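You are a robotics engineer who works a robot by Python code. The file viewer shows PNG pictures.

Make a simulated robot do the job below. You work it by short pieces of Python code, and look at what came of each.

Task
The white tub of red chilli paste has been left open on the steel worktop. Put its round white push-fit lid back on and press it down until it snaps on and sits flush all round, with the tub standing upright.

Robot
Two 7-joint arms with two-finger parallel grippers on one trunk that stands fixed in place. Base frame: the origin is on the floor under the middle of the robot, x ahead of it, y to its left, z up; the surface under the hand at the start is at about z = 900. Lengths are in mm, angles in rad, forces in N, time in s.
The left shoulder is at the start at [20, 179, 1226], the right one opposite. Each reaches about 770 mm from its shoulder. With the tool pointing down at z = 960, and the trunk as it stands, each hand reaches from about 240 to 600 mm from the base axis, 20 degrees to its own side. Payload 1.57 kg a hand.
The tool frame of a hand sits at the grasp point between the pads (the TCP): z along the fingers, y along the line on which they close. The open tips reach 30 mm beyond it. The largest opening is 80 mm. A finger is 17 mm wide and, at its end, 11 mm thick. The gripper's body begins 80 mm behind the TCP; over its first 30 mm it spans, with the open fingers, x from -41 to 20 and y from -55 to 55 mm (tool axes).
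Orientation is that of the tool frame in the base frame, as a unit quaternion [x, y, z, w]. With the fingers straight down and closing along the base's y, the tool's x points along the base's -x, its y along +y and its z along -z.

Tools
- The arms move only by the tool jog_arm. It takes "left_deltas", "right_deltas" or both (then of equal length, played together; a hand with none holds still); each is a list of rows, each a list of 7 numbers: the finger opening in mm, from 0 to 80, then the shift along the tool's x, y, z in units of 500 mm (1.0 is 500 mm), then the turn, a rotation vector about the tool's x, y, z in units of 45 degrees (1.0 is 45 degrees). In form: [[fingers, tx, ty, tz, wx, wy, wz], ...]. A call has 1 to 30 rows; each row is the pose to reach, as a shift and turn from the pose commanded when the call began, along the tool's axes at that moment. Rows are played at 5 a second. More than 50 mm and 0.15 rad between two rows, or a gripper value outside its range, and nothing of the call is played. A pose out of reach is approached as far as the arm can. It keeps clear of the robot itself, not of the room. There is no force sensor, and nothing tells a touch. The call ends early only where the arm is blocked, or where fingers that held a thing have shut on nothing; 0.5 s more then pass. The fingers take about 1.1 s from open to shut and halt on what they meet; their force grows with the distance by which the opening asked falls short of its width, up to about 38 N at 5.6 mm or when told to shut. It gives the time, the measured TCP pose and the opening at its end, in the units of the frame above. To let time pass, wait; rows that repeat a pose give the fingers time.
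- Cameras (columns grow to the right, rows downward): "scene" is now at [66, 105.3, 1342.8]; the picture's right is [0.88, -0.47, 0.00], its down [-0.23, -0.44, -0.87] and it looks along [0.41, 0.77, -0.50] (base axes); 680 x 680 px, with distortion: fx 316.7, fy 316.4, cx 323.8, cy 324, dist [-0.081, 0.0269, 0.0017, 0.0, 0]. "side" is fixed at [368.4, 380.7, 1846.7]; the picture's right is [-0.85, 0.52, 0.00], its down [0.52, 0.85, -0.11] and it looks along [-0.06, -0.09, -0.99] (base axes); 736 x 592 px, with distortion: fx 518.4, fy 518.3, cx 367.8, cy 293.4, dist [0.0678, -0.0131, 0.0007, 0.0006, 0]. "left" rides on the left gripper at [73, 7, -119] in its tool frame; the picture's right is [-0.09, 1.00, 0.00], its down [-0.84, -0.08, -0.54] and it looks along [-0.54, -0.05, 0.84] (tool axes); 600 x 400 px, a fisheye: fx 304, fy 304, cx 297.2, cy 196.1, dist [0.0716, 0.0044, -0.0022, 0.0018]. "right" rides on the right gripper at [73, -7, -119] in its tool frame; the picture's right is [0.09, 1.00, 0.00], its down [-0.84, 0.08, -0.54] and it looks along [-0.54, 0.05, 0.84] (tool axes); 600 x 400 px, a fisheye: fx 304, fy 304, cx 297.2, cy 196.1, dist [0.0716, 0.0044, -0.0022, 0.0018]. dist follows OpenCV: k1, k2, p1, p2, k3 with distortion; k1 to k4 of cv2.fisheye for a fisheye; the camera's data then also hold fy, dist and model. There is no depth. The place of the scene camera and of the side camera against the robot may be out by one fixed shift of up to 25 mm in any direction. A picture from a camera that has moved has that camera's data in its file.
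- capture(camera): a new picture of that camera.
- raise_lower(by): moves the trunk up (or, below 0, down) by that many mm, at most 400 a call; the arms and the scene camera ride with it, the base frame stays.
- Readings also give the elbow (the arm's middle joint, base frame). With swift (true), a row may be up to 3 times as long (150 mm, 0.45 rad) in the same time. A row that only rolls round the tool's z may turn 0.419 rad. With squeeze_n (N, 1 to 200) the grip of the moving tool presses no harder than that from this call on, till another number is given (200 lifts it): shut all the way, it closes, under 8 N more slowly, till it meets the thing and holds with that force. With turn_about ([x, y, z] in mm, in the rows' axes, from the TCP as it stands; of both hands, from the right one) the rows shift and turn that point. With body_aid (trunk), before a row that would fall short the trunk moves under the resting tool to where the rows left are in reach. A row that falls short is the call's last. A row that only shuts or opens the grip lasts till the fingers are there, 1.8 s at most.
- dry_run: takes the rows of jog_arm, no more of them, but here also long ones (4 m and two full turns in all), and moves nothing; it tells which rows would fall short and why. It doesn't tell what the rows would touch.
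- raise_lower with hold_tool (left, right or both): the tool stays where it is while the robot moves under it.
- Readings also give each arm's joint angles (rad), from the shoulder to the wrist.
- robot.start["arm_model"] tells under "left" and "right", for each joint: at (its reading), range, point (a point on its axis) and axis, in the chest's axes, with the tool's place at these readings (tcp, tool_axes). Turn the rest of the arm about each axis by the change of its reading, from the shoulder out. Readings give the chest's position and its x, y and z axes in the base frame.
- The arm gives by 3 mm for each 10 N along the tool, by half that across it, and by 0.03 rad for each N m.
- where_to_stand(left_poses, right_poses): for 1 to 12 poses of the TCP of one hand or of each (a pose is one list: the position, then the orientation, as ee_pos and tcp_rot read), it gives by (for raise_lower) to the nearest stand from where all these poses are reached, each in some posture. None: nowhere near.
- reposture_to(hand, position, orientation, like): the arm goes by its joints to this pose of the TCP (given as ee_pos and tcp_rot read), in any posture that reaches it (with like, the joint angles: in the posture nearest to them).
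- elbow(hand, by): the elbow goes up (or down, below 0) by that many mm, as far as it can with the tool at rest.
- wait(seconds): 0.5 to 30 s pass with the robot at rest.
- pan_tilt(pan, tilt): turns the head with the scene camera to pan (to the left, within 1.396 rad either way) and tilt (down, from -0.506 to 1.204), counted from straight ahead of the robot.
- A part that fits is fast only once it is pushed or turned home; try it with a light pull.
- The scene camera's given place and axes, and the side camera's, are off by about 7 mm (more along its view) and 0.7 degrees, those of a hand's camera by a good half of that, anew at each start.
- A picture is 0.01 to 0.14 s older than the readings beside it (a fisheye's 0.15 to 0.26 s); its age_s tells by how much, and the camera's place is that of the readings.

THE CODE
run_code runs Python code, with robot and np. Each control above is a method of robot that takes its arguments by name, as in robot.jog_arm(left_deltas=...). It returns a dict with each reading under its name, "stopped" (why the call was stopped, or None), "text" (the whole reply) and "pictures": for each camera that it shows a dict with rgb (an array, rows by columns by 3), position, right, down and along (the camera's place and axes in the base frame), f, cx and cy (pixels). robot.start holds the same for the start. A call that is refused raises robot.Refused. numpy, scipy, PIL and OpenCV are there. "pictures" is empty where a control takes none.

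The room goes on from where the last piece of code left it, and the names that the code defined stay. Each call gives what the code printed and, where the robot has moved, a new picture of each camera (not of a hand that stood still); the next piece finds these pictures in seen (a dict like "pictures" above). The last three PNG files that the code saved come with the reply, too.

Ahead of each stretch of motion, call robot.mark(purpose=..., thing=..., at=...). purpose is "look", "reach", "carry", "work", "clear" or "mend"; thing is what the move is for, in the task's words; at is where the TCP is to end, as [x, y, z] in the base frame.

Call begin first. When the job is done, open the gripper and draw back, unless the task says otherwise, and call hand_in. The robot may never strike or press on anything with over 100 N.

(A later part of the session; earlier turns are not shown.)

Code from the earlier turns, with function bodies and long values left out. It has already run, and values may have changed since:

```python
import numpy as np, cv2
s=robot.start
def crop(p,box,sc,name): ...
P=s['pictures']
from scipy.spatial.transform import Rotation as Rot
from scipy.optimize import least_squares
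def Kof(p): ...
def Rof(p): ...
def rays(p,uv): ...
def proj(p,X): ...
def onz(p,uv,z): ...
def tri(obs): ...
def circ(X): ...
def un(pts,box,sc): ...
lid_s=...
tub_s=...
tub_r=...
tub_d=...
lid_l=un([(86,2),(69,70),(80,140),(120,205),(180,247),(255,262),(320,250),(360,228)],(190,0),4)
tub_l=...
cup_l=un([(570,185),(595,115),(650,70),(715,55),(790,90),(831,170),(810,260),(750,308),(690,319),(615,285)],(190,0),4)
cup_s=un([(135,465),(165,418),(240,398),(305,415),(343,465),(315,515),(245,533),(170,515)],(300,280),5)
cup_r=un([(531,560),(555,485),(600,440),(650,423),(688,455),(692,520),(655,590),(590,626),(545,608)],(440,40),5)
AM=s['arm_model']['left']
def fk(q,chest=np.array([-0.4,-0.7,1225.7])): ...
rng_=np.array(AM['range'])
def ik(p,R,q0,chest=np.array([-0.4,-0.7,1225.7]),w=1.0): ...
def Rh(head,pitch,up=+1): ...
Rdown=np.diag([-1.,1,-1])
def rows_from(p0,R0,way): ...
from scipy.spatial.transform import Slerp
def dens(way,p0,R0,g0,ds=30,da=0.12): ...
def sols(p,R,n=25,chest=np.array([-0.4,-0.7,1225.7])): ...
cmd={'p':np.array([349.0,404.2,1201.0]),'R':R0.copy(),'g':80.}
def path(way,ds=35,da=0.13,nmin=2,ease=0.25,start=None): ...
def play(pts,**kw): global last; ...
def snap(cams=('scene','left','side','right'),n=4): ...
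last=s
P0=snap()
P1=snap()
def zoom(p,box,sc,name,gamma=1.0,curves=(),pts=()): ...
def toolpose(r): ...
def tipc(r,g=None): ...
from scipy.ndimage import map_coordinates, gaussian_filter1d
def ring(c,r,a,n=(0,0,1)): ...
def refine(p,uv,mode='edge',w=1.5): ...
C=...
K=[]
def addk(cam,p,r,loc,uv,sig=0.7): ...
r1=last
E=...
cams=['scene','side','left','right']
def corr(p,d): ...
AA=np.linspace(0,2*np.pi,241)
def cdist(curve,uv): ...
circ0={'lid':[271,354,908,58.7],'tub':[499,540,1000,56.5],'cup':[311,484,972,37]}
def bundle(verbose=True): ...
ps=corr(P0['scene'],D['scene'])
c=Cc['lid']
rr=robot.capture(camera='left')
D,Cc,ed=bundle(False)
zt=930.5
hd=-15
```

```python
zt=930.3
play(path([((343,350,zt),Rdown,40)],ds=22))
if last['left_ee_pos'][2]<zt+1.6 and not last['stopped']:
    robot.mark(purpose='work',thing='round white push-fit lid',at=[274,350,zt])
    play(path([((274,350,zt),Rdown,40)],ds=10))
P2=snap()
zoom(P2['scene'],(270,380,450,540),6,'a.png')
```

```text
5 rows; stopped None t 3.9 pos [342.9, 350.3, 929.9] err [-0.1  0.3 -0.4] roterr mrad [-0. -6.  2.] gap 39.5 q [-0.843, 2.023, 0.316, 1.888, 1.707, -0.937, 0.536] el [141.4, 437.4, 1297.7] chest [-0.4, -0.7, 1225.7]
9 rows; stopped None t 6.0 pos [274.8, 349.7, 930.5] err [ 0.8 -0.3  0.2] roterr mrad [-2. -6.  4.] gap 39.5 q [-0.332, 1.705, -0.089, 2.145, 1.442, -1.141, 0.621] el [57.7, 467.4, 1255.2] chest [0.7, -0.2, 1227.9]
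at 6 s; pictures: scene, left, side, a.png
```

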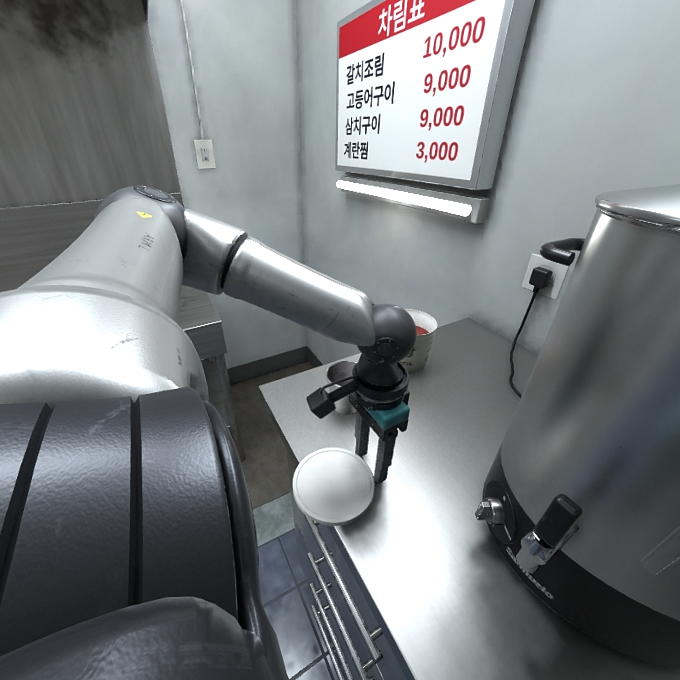

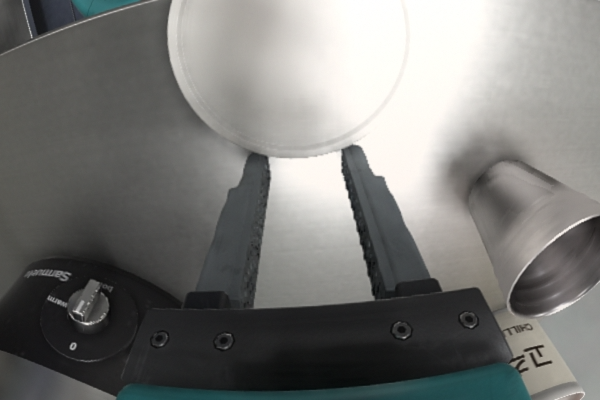

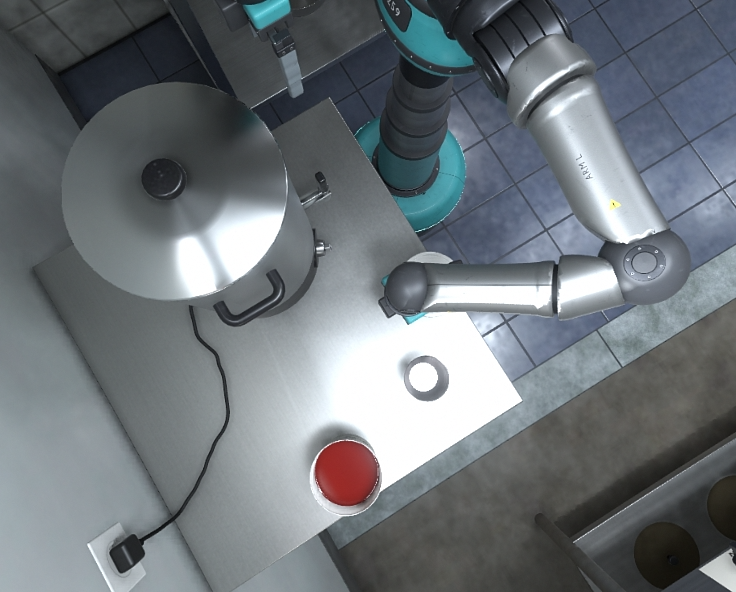

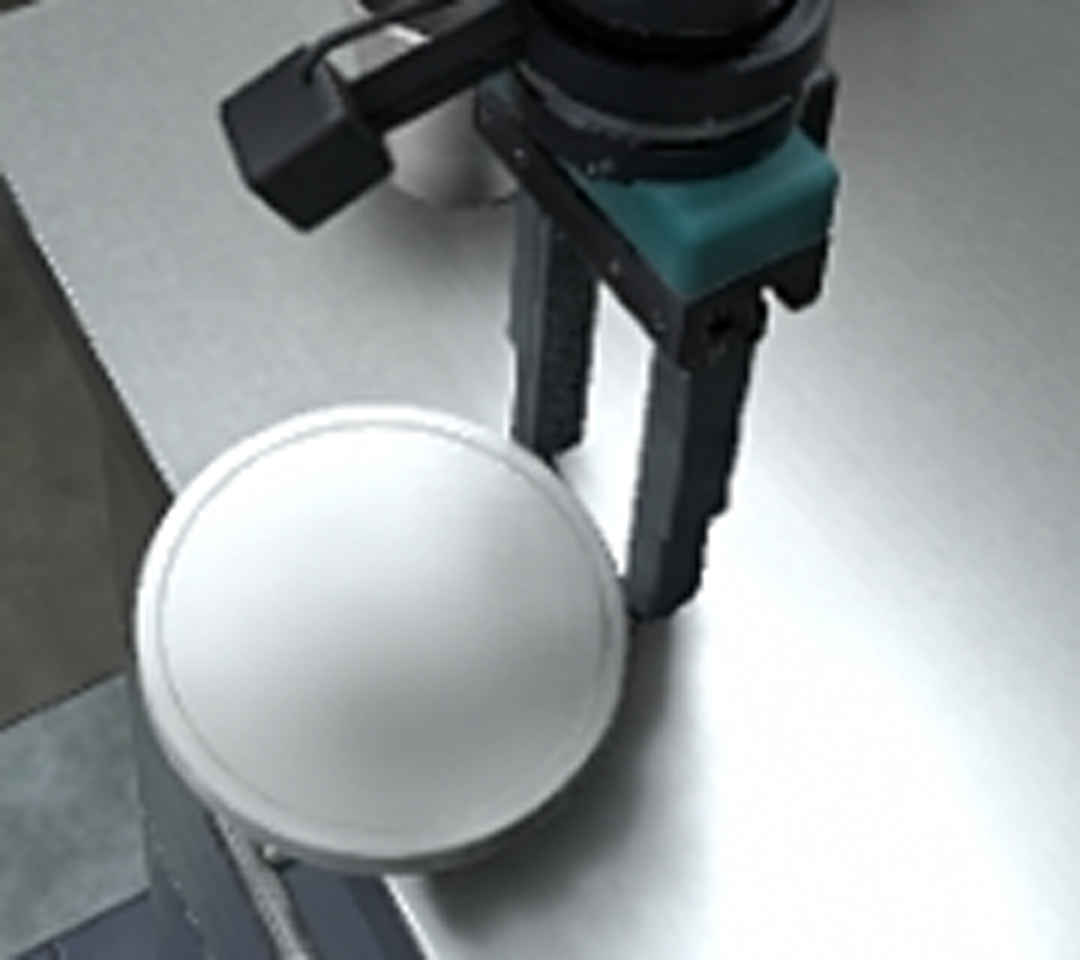

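```python
lid2_s=refine(P2['scene'],un([(135,620),(160,520),(230,445),(300,412),(380,402),(470,422),(590,515),(627,620),(605,725),(530,808),(440,850),(350,857),(250,828),(170,750)],(270,380),6),w=1)
lid2_l=refine(P2['left'],[(170,10),(167,40),(172,72),(188,105),(215,134),(240,148),(300,157.5),(330,153)],w=2)
circ0['lid2']=[210,350,905,59]
C+=[('lid2','scene',P2['scene'],lid2_s),('lid2','left',P2['left'],lid2_l)]
addk('scene',P2['scene'],last,[(-8.5,20,30),(8.5,-30.5,30),(-8.5,-30.5,30)],un([(581,441),(652,622),(697,594)],(270,380),6))
D,Cc,ed=bundle(False)
qn=np.array(last['left_joint angles']); ch=np.array(last['chest position'])
Rg=Rh(-15,0,-1); lc=Cc['lid2'][:3].copy(); lc[2]=901
pre=lc-Rg[:,2]*(59+30+22)
qg,e=ik(pre,Rg,np.array([-0.43,1.44,-1.4,1.67,1.23,1.75,1.28]),ch); print(pre,qg,e)
for u in np.linspace(0,1,11):
    t,T,pp=fk(qn+(qg-qn)*u,ch); print(round(u,1),t.round(),'tip',(t+30*T[:,2]).round(),'z',T[:,2],'x',T[:,0],'rv',Rot.from_matrix(Rdown.T@T).as_rotvec())
```

```text
scene [-0.29  7.58 17.22] [-0.76 -0.1   0.  ]
side [ 6.15  4.63 13.64] [-0.22 -0.    0.3 ]
left [-5.32  1.15 -1.11] [0.31 0.15 0.13]
right [ 0.54  1.03 -2.04] [ 0.01 -0.59  0.15]
{'lid': array([270.32, 349.98, 905.57,  58.87]), 'tub': array([499.65, 538.39, 998.09,  56.23]), 'cup': array([311.1 , 480.04, 971.46,  36.7 ]), 'lid2': array([209.94, 350.42, 904.09,  59.24])} [181.97 609.66 894.64]
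sd [0.44 0.42 0.91 0.31 0.9  0.82 0.76 0.3  0.52 0.62 0.84 0.21 0.46 0.43
 1.04 0.41 0.71 1.25 1.32]
[102.72 379.15 901.  ] [-0.47  1.39 -1.43  1.6   1.21  1.83  1.28] 0.0008386761294001164
0.0 [275. 349. 929.] tip [275. 349. 899.] z [ 0.01 -0.   -1.  ] x [-1.   -0.   -0.01] rv [ 0.   -0.01 -0.  ]
0.1 [286. 337. 891.] tip [290. 332. 862.] z [ 0.13 -0.14 -0.98] x [-0.98 -0.15 -0.11] rv [ 0.15 -0.12 -0.14]
0.2 [293. 330. 860.] tip [300. 322. 832.] z [ 0.26 -0.25 -0.93] x [-0.94 -0.3  -0.18] rv [ 0.29 -0.23 -0.28]
0.3 [293. 328. 837.] tip [305. 319. 811.] z [ 0.4  -0.32 -0.86] x [-0.86 -0.45 -0.23] rv [ 0.41 -0.34 -0.41]
0.4 [286. 331. 821.] tip [302. 320. 798.] z [ 0.53 -0.35 -0.77] x [-0.77 -0.58 -0.26] rv [ 0.53 -0.45 -0.54]
0.5 [272. 336. 814.] tip [291. 325. 794.] z [ 0.65 -0.36 -0.67] x [-0.66 -0.7  -0.27] rv [ 0.65 -0.56 -0.65]
0.6 [250. 344. 814.] tip [272. 333. 798.] z [ 0.75 -0.36 -0.55] x [-0.56 -0.79 -0.25] rv [ 0.77 -0.67 -0.75]
0.7 [221. 352. 824.] tip [246. 342. 811.] z [ 0.84 -0.34 -0.42] x [-0.46 -0.86 -0.22] rv [ 0.89 -0.77 -0.83]
0.8 [186. 361. 841.] tip [213. 351. 833.] z [ 0.9  -0.32 -0.29] x [-0.37 -0.91 -0.16] rv [ 1.02 -0.86 -0.91]
0.9 [146. 369. 867.] tip [174. 361. 863.] z [ 0.95 -0.29 -0.14] x [-0.31 -0.95 -0.09] rv [ 1.16 -0.94 -0.96]
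1.0 [103. 379. 901.] tip [132. 371. 901.] z [ 0.97 -0.26 -0.  ] x [-0.26 -0.97  0.  ] rv [ 1.32 -1.01 -1.01]
at 6 s; pictures: none, as the robot has not moved
```

```python
import time
def hand_pts(g):
    L=[(x,y,z) for x in(-8.5,8.5) for y in(-g/2-11,-g/2,g/2,g/2+11) for z in (30,10,-20,-50)]
    L+=[(x,y,z) for x in(-41,20) for y in(-50,0,50) for z in(-80,-110,-130)]
    L+=[(x,y,z) for x in(52,100) for y in(-14,28) for z in(-105,-155)]
    L+=[(45*np.cos(a),45*np.sin(a),z) for a in np.arange(0,6.28,.78) for z in(-160,-210,-240)]
    return np.array(L,float)
def cyl_d(X,c,r,z0,z1):
    return np.hypot(np.maximum(np.linalg.norm(X[:,:2]-c[:2],axis=1)-r,0),np.maximum(np.maximum(X[:,2]-z1,z0-X[:,2]),0)).min()
def clear(p,R,g):
    X=p+hand_pts(g)@R.T
    tb=np.sqrt(np.maximum(182-X[:,0],0)**2+np.maximum(X[:,1]-610,0)**2+np.maximum(X[:,2]-897,0)**2).min()
    return np.array([tb,cyl_d(X,Cc['lid2'],59,896,906),cyl_d(X,Cc['cup'],37,896,972),cyl_d(X,Cc['tub'],57,896,998),cyl_d(X,np.array([456,129]),122,896,1310)])
def mk(hd,up,f1,f2,v1,v2,d1,d2):
    Rg=Rh(hd,0,up); rv=Rot.from_matrix(Rdown.T@Rg).as_rotvec(); RR=lambda v:Rdown@Rot.from_rotvec(v).as_matrix()
    pre=lc-Rg[:,2]*(59+30+22)
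    sw=[((278,350,958),RR(rv*0.02),40),(v1,RR(rv*f1+d1),40),(v2,RR(rv*f2+d2),36),(pre,Rg,32)]
    pts=path(sw); gp=lc-Rg[:,2]*(59+30-12)
    rest=[(gp,Rg,32),(gp+[0,10,60],Rg,32),((220,540,1050),Rh(-18,3,up),32),((400,575,1060),Rh(-20,8,up),32),((430,564,1022),Rh(-20,9,up),32)]
    return pts,rest
t0=time.time();res=[]
for hd in (-15,-25):
  for f1,f2 in ((.3,.7),(.45,.85),(.6,.9),(.2,.55)):
    for v1,v2 in (((200,360,965),(110,380,940)),((200,330,965),(110,360,940)),((200,400,965),(110,410,940))):
        pts,rest=mk(hd,-1,f1,f2,v1,v2,np.zeros(3),np.zeros(3))
        r=robot.dry_run(left_deltas=rows_from(cmd['p'],cmd['R'],pts+rest))
        print(hd,f1,f2,v1,len(pts),np.min([clear(*w) for w in pts[2:]],0).round(),r['text'][:130])
        if time.time()-t0>200: break
print(time.time()-t0)
```

```text
-15 0.3 0.7 (200, 360, 965) 18 [ 25.  10.  68. 190. 122.] left hand would fall short: row 14, 15, 16, 17, 18, 19, 20, 21, 22, 23 (row 14: joint 2, 5 at its end (1 is at the shoulder); shor
-15 0.3 0.7 (200, 330, 965) 18 [ 25.   9.  75. 194. 117.] left hand would fall short: row 13, 14, 15, 16, 17, 18, 19, 20, 21, 22, 23 (row 13: joint 2, 5 at its end (1 is at the shoulder); 
-15 0.3 0.7 (200, 400, 965) 18 [ 25.  19.  58. 185. 131.] left hand would fall short: row 14, 15, 16, 17, 18, 19, 20, 21, 22, 23 (row 14: joint 2, 5 at its end (1 is at the shoulder); shor
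-15 0.45 0.85 (200, 360, 965) 18 [ 23.   9.  66. 184. 116.] left hand would fall short: row 14, 15, 16, 17, 18, 19, 20, 21, 22, 23 (row 14: joint 2, 5 at its end (1 is at the shoulder); shor
-15 0.45 0.85 (200, 330, 965) 18 [ 23.   9.  69. 186. 113.] left hand would fall short: row 13, 14, 15, 16, 17, 18, 19, 20, 21, 22, 23 (row 13: joint 2, 5 at its end (1 is at the shoulder); 
-15 0.45 0.85 (200, 400, 965) 18 [ 23.  14.  58. 181. 121.] left hand would fall short: row 14, 15, 16, 17, 18, 19, 20, 21, 22, 23 (row 14: joint 2, 5 at its end (1 is at the shoulder); shor
-15 0.6 0.9 (200, 360, 965) 18 [ 24.   9.  64. 181. 114.] left hand would fall short: row 14, 15, 16, 17, 18, 19, 20, 21, 22, 23 (row 14: joint 2, 5 at its end (1 is at the shoulder); shor
-15 0.6 0.9 (200, 330, 965) 18 [ 24.  10.  67. 183. 112.] left hand would fall short: row 14, 15, 16, 17, 18, 19, 20, 21, 22, 23 (row 14: joint 2, 5 at its end (1 is at the shoulder); shor
-15 0.6 0.9 (200, 400, 965) 18 [ 24.  13.  58. 179. 117.] left hand would fall short: row 14, 15, 16, 17, 18, 19, 20, 21, 22, 23 (row 14: joint 2, 5 at its end (1 is at the shoulder); shor
-15 0.2 0.55 (200, 360, 965) 18 [ 28.  14.  73. 202. 132.] left hand would fall short: row 14, 15, 16, 17, 18, 19, 20, 21, 22, 23 (row 14: joint 2, 5 at its end (1 is at the shoulder); shor
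-15 0.2 0.55 (200, 330, 965) 18 [ 28.  11.  82. 208. 123.] left hand would fall short: row 13, 14, 15, 16, 17, 18, 19, 20, 21, 22, 23 (row 13: joint 2, 5 at its end (1 is at the shoulder); 
-15 0.2 0.55 (200, 400, 965) 18 [ 29.  22.  58. 192. 144.] left hand would fall short: row 14, 15, 16, 17, 18, 19, 20, 21, 22, 23 (row 14: joint 2, 5 at its end (1 is at the shoulder); shor
-25 0.3 0.7 (200, 360, 965) 17 [ 25.  11.  68. 191. 124.] left hand would fall short: row 15, 16, 17, 18, 19, 20, 21, 22 (row 15: joint 2, 5 at its end (1 is at the shoulder); short by 10.
-25 0.3 0.7 (200, 330, 965) 17 [ 25.  10.  76. 195. 118.] left hand would fall short: row 15, 16, 17, 18, 19, 20, 21, 22 (row 15: joint 2, 5 at its end (1 is at the shoulder); short by 13.
-25 0.3 0.7 (200, 400, 965) 17 [ 25.  19.  58. 185. 134.] left hand would fall short: row 15, 16, 17, 18, 19, 20, 21, 22 (row 15: joint 2, 5 at its end (1 is at the shoulder); short by 7.0
-25 0.45 0.85 (200, 360, 965) 17 [ 23.  10.  66. 184. 118.] left hand would fall short: row 14, 15, 16, 17, 18, 19, 20, 21, 22 (row 14: joint 2, 5 at its end (1 is at the shoulder); short by
-25 0.45 0.85 (200, 330, 965) 17 [ 23.  10.  70. 186. 114.] left hand would fall short: row 14, 15, 16, 17, 18, 19, 20, 21, 22 (row 14: joint 2, 5 at its end (1 is at the shoulder); short by
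-25 0.45 0.85 (200, 400, 965) 17 [ 23.  14.  57. 180. 123.] left hand would fall short: row 15, 16, 17, 18, 19, 20, 21, 22 (row 15: joint 2, 5 at its end (1 is at the shoulder); short by 12.
-25 0.6 0.9 (200, 360, 965) 17 [ 24.  11.  60. 180. 115.] left hand would fall short: row 14, 15, 16, 17, 18, 19, 20, 21, 22 (row 14: joint 2, 5 at its end (1 is at the shoulder); short by
-25 0.6 0.9 (200, 330, 965) 18 [ 24.  10.  66. 181. 112.] left hand would fall short: row 14, 15, 16, 17, 18, 19, 20, 21, 22, 23 (row 14: joint 2, 5 at its end (1 is at the shoulder); shor
-25 0.6 0.9 (200, 400, 965) 17 [ 24.  13.  55. 178. 118.] left hand would fall short: row 15, 16, 17, 18, 19, 20, 21, 22 (row 15: joint 2, 5 at its end (1 is at the shoulder); short by 12.
-25 0.2 0.55 (200, 360, 965) 17 [ 27.  14.  74. 203. 136.] left hand would fall short: row 15, 16, 17, 18, 19, 20, 21, 22 (row 15: joint 2, 5 at its end (1 is at the shoulder); short by 5.0
-25 0.2 0.55 (200, 330, 965) 17 [ 27.  11.  82. 210. 125.] left hand would fall short: row 15, 16, 17, 18, 19, 20, 21, 22 (row 15: joint 2, 5 at its end (1 is at the shoulder); short by 7.0
-25 0.2 0.55 (200, 400, 965) 18 [ 29.  22.  57. 189. 142.] left hand would fall short: row 16, 17, 18, 19, 20, 21, 22, 23 (row 16: joint 2, 5 at its end (1 is at the shoulder); short by 5.0
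8.501539707183838
at 6 s; pictures: scene, side
```

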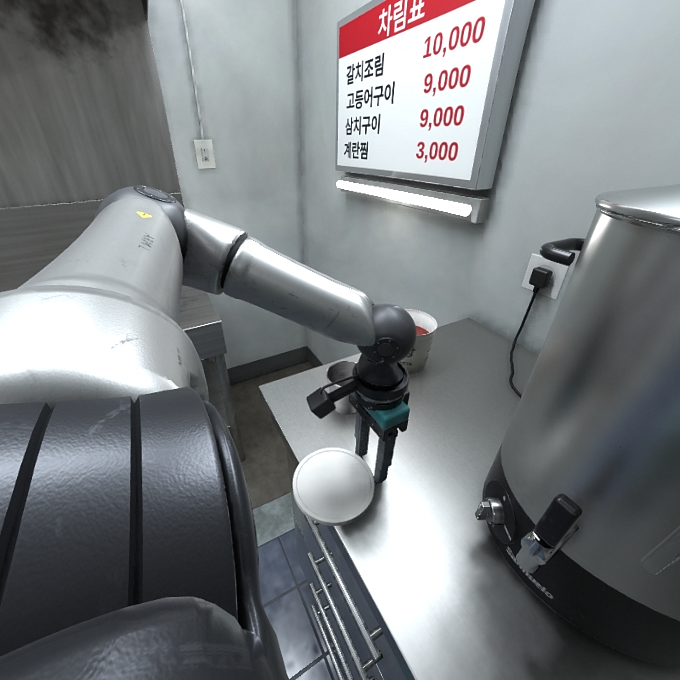

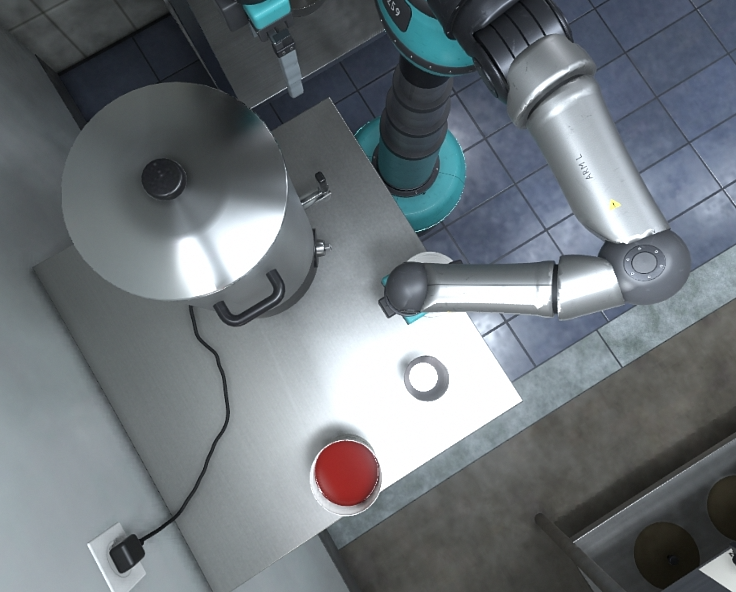

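```python
def fkJ(q,chest):
    pts=np.array(AM['point'],float); ax=np.array(AM['axis'],float); tcp=np.array(AM['tcp'],float); T=np.array(AM['tool_axes'],float).T
    for i in range(7):
        R=cv2.Rodrigues(ax[i]/np.linalg.norm(ax[i])*(q[i]-AM['at'][i]))[0]; o=pts[i].copy()
        pts[i+1:]=(pts[i+1:]-o)@R.T+o; ax[i+1:]=ax[i+1:]@R.T; tcp=R@(tcp-o)+o; T=R@T
    return tcp+chest,T,np.r_[np.cross(ax,tcp-pts).T/300,ax.T],pts+chest
def track(way,q,chest):
    Q=[]
    for p,R,g in way:
        for k in range(6):
            t,T,J,_=fkJ(q,chest); e=np.r_[(p-t)/300,cv2.Rodrigues(R@T.T)[0].ravel()]
            q=np.clip(q+J.T@np.linalg.solve(J@J.T+1e-3*np.eye(6),e)*(0.4 if k<3 else 1),rng_[:,0],rng_[:,1])
        Q.append(q)
    return np.array(Q)
# smooth joint path with height constraint
def opt(hd,up,qg0):
    Rg=Rh(hd,0,up); pre=lc-Rg[:,2]*(59+30+24); qg,e=ik(pre,Rg,np.array(qg0),ch); N=12
    def f(x):
        Q=np.vstack([qn,x.reshape(-1,7),qg]); res=[np.diff(Q,axis=0).ravel()*10,np.diff(Q,2,axis=0).ravel()*10]
        for q in Q[1:-1]:
            t,T,_,pp=fkJ(q,ch); X=t+hand_pts(38)[:32:4]@T.T
            zmin=932-np.maximum(135-X[:,0],0)*3
            res.append([np.maximum(zmin-X[:,2],0).max(),max(q[3]-2.3,0)*50,max(t[0]-285,0)*.3,max(325-t[1],0)*.3])
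        return np.concatenate(res)
    r=least_squares(f,np.linspace(qn,qg,N)[1:-1].ravel(),max_nfev=40)
    return np.vstack([qn,r.x.reshape(-1,7),qg])
Q=opt(-15,-1,[-0.43,1.44,-1.4,1.67,1.23,1.75,1.28])
for q in Q:
    t,T,_,pp=fkJ(q,ch); print(q,t.round(),'z',T[:,2],'rv',Rot.from_matrix(Rdown.T@T).as_rotvec(),pp[3].round())
```

```text
[-0.33  1.71 -0.09  2.15  1.44 -1.14  0.62] [275. 349. 929.] z [ 0.01 -0.   -1.  ] rv [ 0.   -0.01 -0.  ] [  59.  468. 1253.]
[-0.21  1.91 -0.22  2.26  1.48 -0.93  0.68] [286. 331. 963.] z [ 0.12 -0.01 -0.99] rv [ 0.   -0.12  0.05] [  67.  456. 1311.]
[-0.15  2.05 -0.39  2.3   1.47 -0.68  0.74] [285. 333. 966.] z [ 0.19 -0.04 -0.98] rv [ 0.04 -0.2   0.01] [  65.  443. 1346.]
[-0.11  2.14 -0.56  2.3   1.44 -0.42  0.8 ] [285. 342. 966.] z [ 0.29 -0.09 -0.95] rv [ 0.1  -0.29 -0.07] [  61.  432. 1370.]
[-0.09  2.2  -0.71  2.3   1.41 -0.13  0.85] [285. 345. 969.] z [ 0.4  -0.17 -0.9 ] rv [ 0.21 -0.4  -0.15] [  57.  425. 1382.]
[-0.1   2.2  -0.85  2.3   1.37  0.16  0.91] [285. 333. 972.] z [ 0.52 -0.3  -0.8 ] rv [ 0.39 -0.51 -0.24] [  54.  427. 1379.]
[-0.12  2.14 -0.96  2.26  1.34  0.46  0.97] [285. 325. 974.] z [ 0.64 -0.41 -0.66] rv [ 0.59 -0.62 -0.36] [  54.  437. 1362.]
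[-0.17  2.03 -1.06  2.18  1.31  0.76  1.04] [285. 330. 974.] z [ 0.75 -0.46 -0.47] rv [ 0.79 -0.75 -0.49] [  52.  451. 1332.]
[-0.2   1.91 -1.12  2.07  1.28  1.06  1.1 ] [283. 344. 980.] z [ 0.85 -0.45 -0.25] rv [ 1.   -0.9  -0.59] [  47.  462. 1296.]
[-0.25  1.77 -1.19  1.93  1.25  1.36  1.16] [263. 364. 981.] z [ 0.91 -0.41 -0.04] rv [ 1.18 -1.04 -0.68] [  39.  470. 1257.]
[-0.33  1.61 -1.27  1.78  1.22  1.63  1.22] [212. 382. 960.] z [ 0.94 -0.33  0.09] rv [ 1.32 -1.11 -0.79] [  24.  471. 1210.]
[-0.48  1.39 -1.43  1.59  1.21  1.83  1.28] [101. 380. 901.] z [ 0.97 -0.26 -0.  ] rv [ 1.32 -1.01 -1.01] [ -13.  460. 1155.]
at 6 s; pictures: none, as the robot has not moved
```

```python
RR=lambda v:Rdown@Rot.from_rotvec(v).as_matrix()
Rg=Rh(-15,0,-1); pre=lc-Rg[:,2]*(59+30+24); gp=lc-Rg[:,2]*(59+30-12)
rest=[(gp,Rg,32),(gp+[0,10,60],Rg,32),((220,540,1050),Rh(-18,3,-1),32),((400,575,1060),Rh(-20,8,-1),32),((430,564,1022),Rh(-20,9,-1),32)]
cands={}
for xa in (275,290):
 for ya in (320,335,350):
  for k in (0.7,1.0,1.3):
    sw=[((281,347,958),RR([0.02,-0.1,0]),40),((xa,(ya+347)/2,965),RR([0.21*k,-0.4,-0.15]),39),((xa-3,ya,968),RR([0.55*k,-0.62,-0.36]),37),((240,(ya+380)/2,970),RR([1.0,-0.85,-0.68]),35),((125,374,955),RR([1.28,-1.0,-0.97]),33),(pre,Rg,32)]
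    pts=path(sw,ds=35,da=0.14)
    r=robot.dry_run(left_deltas=rows_from(cmd['p'],cmd['R'],pts+rest)); cands[xa,ya,k]=pts
    Qt=track(pts,qn,ch)
    print(xa,ya,k,len(pts),np.min([clear(*w) for w in pts[2:]],0).round(),r['text'][:150],'| j5',Qt[:,4].min().round(2),Qt[:,4].max().round(2))
```

```text
275 320 0.7 19 [ 31.  15.  73. 194. 101.] every row is in reach | j5 0.36 1.5
275 320 1.0 19 [ 30.  15.  70. 193. 100.] every row is in reach | j5 1.13 1.5
275 320 1.3 19 [ 28.  15.  59. 191. 101.] left hand would fall short: row 14, 15, 16, 17, 18, 19, 20, 21, 22, 23, 24 (row 14: joint 2, 5 at its end (1 is at the shoulder); short by 9.0 mm and  | j5 1.47 2.86
275 335 0.7 19 [ 31.  15.  70. 193. 109.] every row is in reach | j5 0.73 1.5
275 335 1.0 19 [ 30.  15.  62. 191. 109.] left hand would fall short: row 14, 15, 16, 17, 18, 19, 20, 21, 22, 23, 24 (row 14: joint 2, 5 at its end (1 is at the shoulder); short by 7.0 mm and  | j5 1.2 1.5
275 335 1.3 19 [ 28.  15.  50. 190. 110.] left hand would fall short: row 14, 15, 16, 17, 18, 19, 20, 21, 22, 23, 24 (row 14: joint 2, 5 at its end (1 is at the shoulder); short by 7.0 mm and  | j5 1.47 2.86
275 350 0.7 19 [ 31.  15.  65. 191. 111.] every row is in reach | j5 0.92 1.5
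275 350 1.0 19 [ 30.  15.  55. 189. 112.] left hand would fall short: row 14, 15, 16, 17, 18, 19, 20, 21, 22, 23, 24 (row 14: joint 2, 5 at its end (1 is at the shoulder); short by 6.0 mm and  | j5 1.44 2.86
275 350 1.3 19 [ 28.  15.  43. 188. 112.] left hand would fall short: row 14, 15, 16, 17, 18, 19, 20, 21, 22, 23, 24 (row 14: joint 2, 5 at its end (1 is at the shoulder); short by 6.0 mm and  | j5 1.47 2.86
290 320 0.7 19 [ 31.  15.  68. 189.  91.] every row is in reach | j5 0.24 1.5
290 320 1.0 19 [ 30.  15.  61. 187.  90.] every row is in reach | j5 1.16 1.5
290 320 1.3 19 [ 28.  15.  50. 186.  90.] left hand would fall short: row 14, 15, 16, 17, 18, 19, 20, 21, 22, 23, 24 (row 14: joint 2, 5 at its end (1 is at the shoulder); short by 8.0 mm and  | j5 1.47 2.86
290 335 0.7 19 [ 31.  15.  62. 187. 102.] every row is in reach | j5 0.73 1.5
290 335 1.0 19 [ 30.  15.  52. 186. 102.] left hand would fall short: row 14, 15, 16, 17, 18, 19, 20, 21, 22, 23, 24 (row 14: joint 2, 5 at its end (1 is at the shoulder); short by 7.0 mm and  | j5 1.39 2.86
290 335 1.3 19 [ 28.  15.  41. 185. 101.] left hand would fall short: row 14, 15, 16, 17, 18, 19, 20, 21, 22, 23, 24 (row 14: joint 2, 5 at its end (1 is at the shoulder); short by 7.0 mm and  | j5 1.47 2.86
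290 350 0.7 19 [ 31.  15.  56. 185. 107.] every row is in reach | j5 0.94 1.5
290 350 1.0 19 [ 30.  15.  45. 184. 107.] left hand would fall short: row 14, 15, 16, 17, 18, 19, 20, 21, 22, 23, 24 (row 14: joint 2, 5 at its end (1 is at the shoulder); short by 5.0 mm and  | j5 1.46 2.86
290 350 1.3 19 [ 28.  15.  33. 183. 108.] left hand would fall short: row 14, 15, 16, 17, 18, 19, 20, 21, 22, 23, 24 (row 14: joint 2, 5 at its end (1 is at the shoulder); short by 5.0 mm and  | j5 1.47 2.86
at 6 s; pictures: scene, side
```

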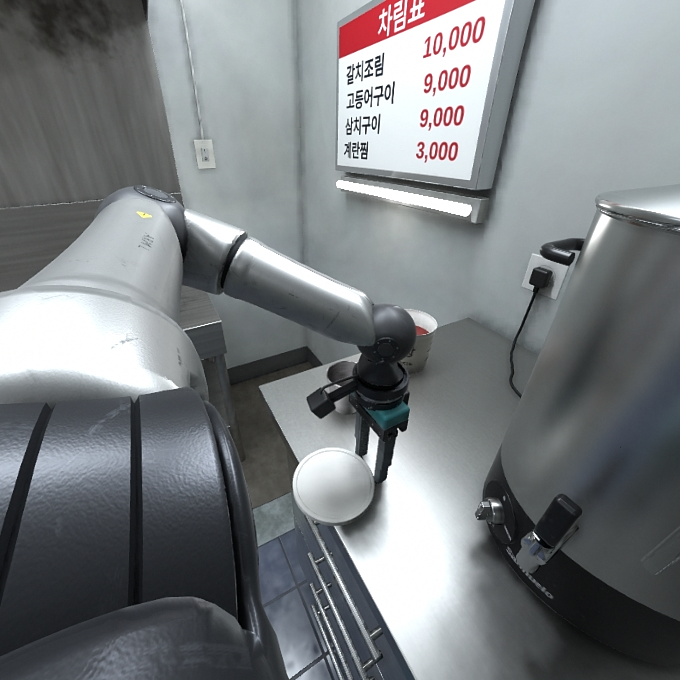

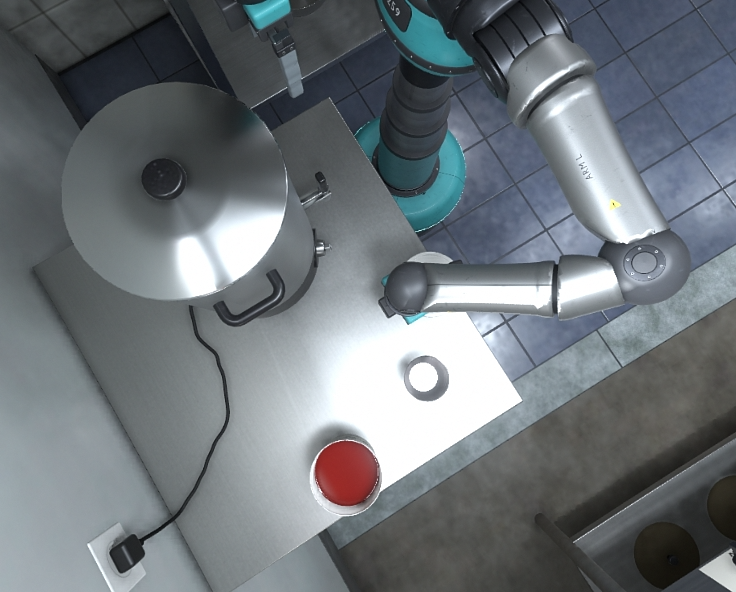

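```python
xa,ya,k=278,332,0.7
sw=[((281,347,958),RR([0.02,-0.1,0]),40),((xa,(ya+347)/2,966),RR([0.21*k,-0.4,-0.15]),40),((xa-3,ya,970),RR([0.55*k,-0.62,-0.36]),38),((240,(ya+380)/2,974),RR([1.0,-0.85,-0.68]),33),((120,375,960),RR([1.28,-1.0,-0.97]),30),(pre,Rg,30)]
pts=path(sw,ds=32,da=0.14)
r=robot.dry_run(left_deltas=rows_from(cmd['p'],cmd['R'],pts+rest)); print(r['text'],np.min([clear(*w) for w in pts[2:]],0))
if r['text'].startswith('every'):
    robot.mark(purpose='reach',thing='round white push-fit lid',at=[float(v) for v in gp])
    play(pts)
    P3=snap()
    zoom(P3['left'],(0,0,600,400),2,'a.png')
    zoom(P3['scene'],(220,420,400,560),6,'b.png')
```

```text
every row is in reach [ 32.69  19.45  70.54 191.51 107.08]
20 rows; stopped None t 10.4 pos [101.2, 380.1, 899.9] err [ 0.41  0.43 -1.1 ] roterr mrad [-3.1 -0.6 -3.9] gap 30.4 q [0.328, 1.33, -2.402, 1.593, 1.36, 2.012, 1.229] el [27.7, 456.8, 1135.7] chest [0.1, 0.4, 1224.8]
at 10 s; pictures: scene, left, side, a.png, b.png
```

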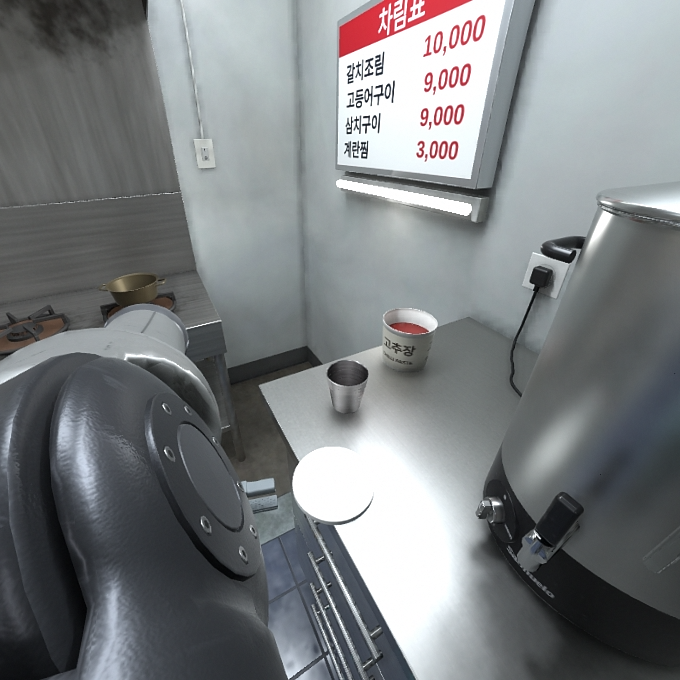

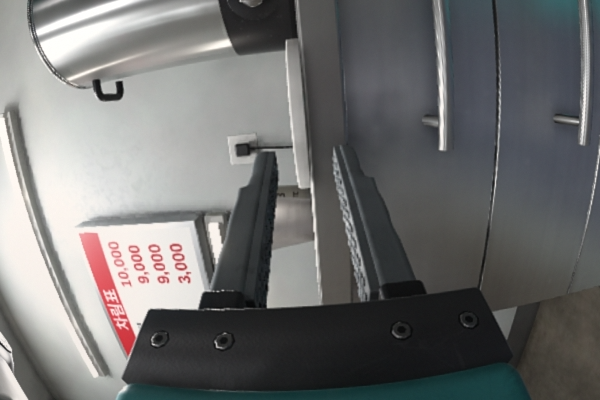

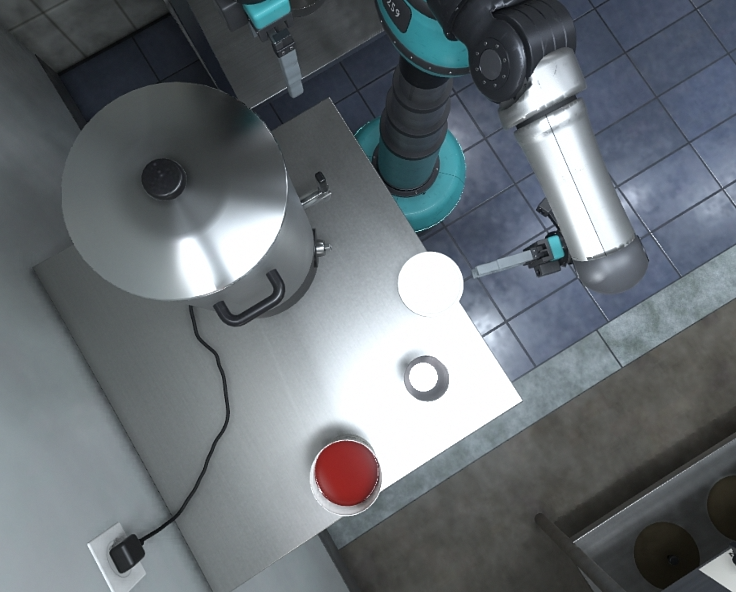

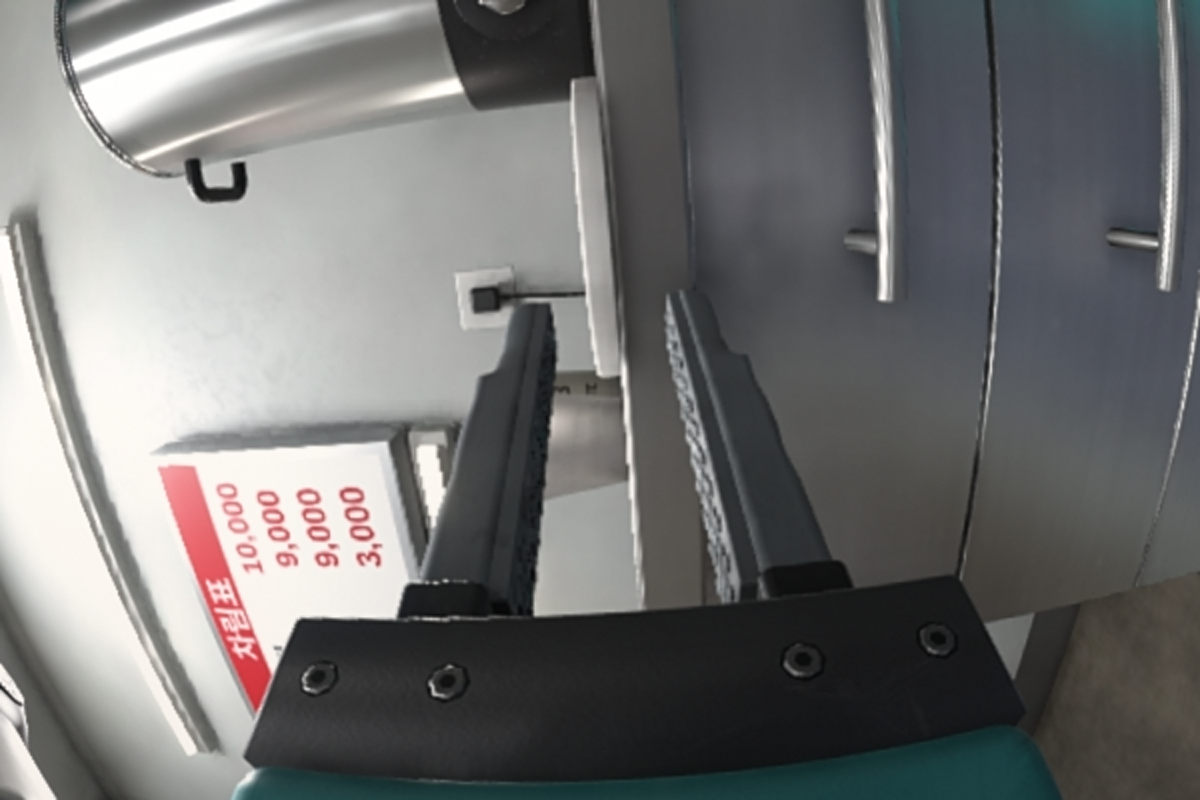

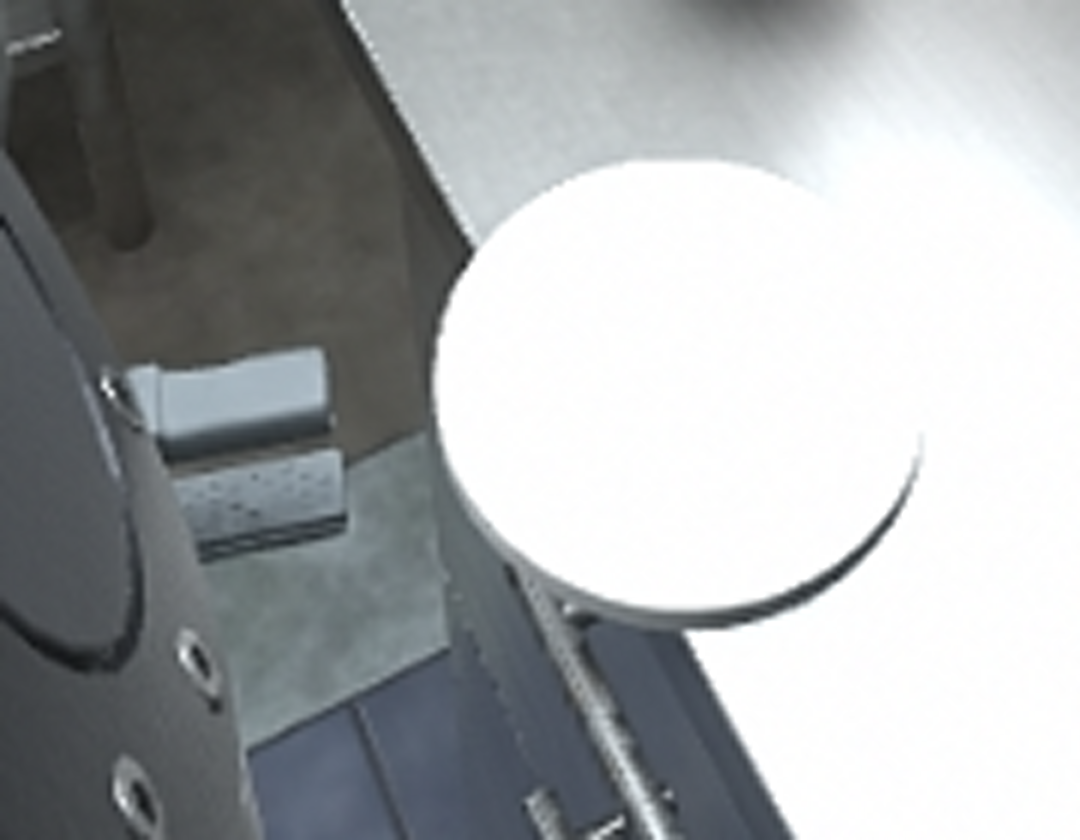

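```python
r3=last
pl=corr(P3['left'],D['left']); print(pl['position'])
c=Cc['lid2']; near=np.radians(np.linspace(120,265,60))
zoom(P3['left'],(240,25,370,205),7,'a.png',0.8,curves=[proj(pl,ring([c[0],c[1],906],59,near)),proj(pl,ring([c[0],c[1],898],59,near))],pts=proj(pl,tipc(last)))
def oncyl(p,uv,c,r,far=False):
    d=rays(p,uv);o=p['position'];e=o[:2]-c[:2];a=(d[:,:2]**2).sum(1);b=d[:,:2]@e;cc=e@e-r*r
    t=(-b+(1 if far else -1)*np.sqrt(np.maximum(b*b-a*cc,0)))/a; return o+d*t[:,None]
g=P3['left']['rgb'].astype(float).mean(2)
for v in (45,70,100,130,160,180):
    print(v,g[v,280:316].round().astype(int).tolist())
```

```text
[-35.35 341.79 897.83]
45 [51, 52, 52, 48, 55, 126, 197, 134, 114, 116, 115, 116, 115, 112, 110, 110, 110, 107, 90, 89, 111, 133, 112, 90, 79, 79, 81, 81, 81, 82, 81, 83, 82, 82, 82, 83]
70 [155, 156, 155, 155, 153, 155, 187, 229, 181, 159, 153, 153, 152, 151, 149, 148, 145, 143, 143, 139, 117, 62, 67, 89, 92, 65, 61, 64, 66, 69, 71, 73, 74, 75, 76, 77]
100 [158, 157, 157, 157, 157, 155, 154, 166, 198, 229, 204, 174, 168, 167, 166, 164, 162, 161, 157, 154, 152, 151, 136, 99, 58, 66, 81, 75, 58, 57, 60, 62, 64, 67, 68, 70]
130 [153, 153, 153, 154, 153, 153, 153, 152, 152, 150, 158, 193, 230, 192, 175, 172, 172, 171, 169, 167, 165, 162, 160, 159, 155, 123, 77, 51, 62, 66, 61, 55, 57, 59, 61, 62]
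160 [158, 157, 156, 156, 155, 157, 156, 156, 155, 156, 155, 154, 152, 156, 203, 221, 197, 170, 162, 162, 160, 158, 155, 153, 151, 149, 148, 132, 88, 75, 84, 89, 66, 56, 56, 59]
180 [162, 160, 159, 158, 158, 157, 156, 156, 155, 155, 156, 156, 156, 155, 153, 150, 166, 225, 235, 215, 185, 181, 181, 178, 176, 172, 169, 169, 163, 142, 161, 190, 152, 101, 69, 63]
at 10 s; pictures: a.png
```

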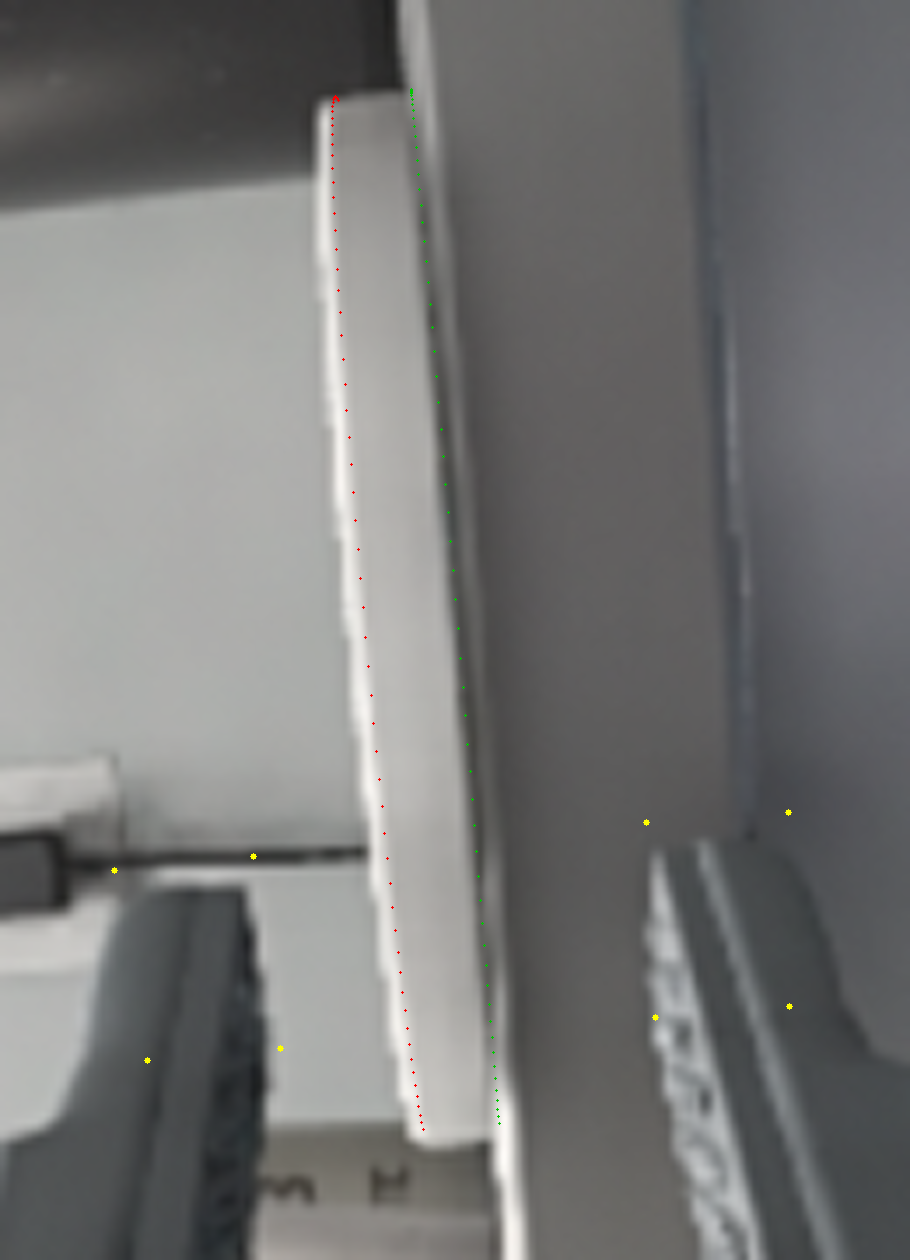

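```python
gp=lc-Rg[:,2]*(59+30-14); gp[2]=903.7
pts=path([(gp,Rg,30)],ds=14)
print(robot.dry_run(left_deltas=rows_from(cmd['p'],cmd['R'],pts))['text'])
play(pts+[(gp,Rg,0)],squeeze_n=22)
P4=snap(); r4=last
zoom(P4['left'],(200,0,420,260),5,'a.png',0.8)
zoom(P4['side'],(380,230,520,330),8,'b.png',2)
```

```text
every row is in reach
6 rows; stopped None t 13.1 pos [137.8, 370.2, 904.6] err [0.31 0.36 0.9 ] roterr mrad [-1.12 -0.86 -1.92] gap 8.7 q [0.253, 1.417, -2.149, 1.689, 1.307, 1.822, 1.236] el [21.8, 463.2, 1158.6] chest [0.5, 0.2, 1227.3]
at 13 s; pictures: scene, left, side, a.png, b.png
```

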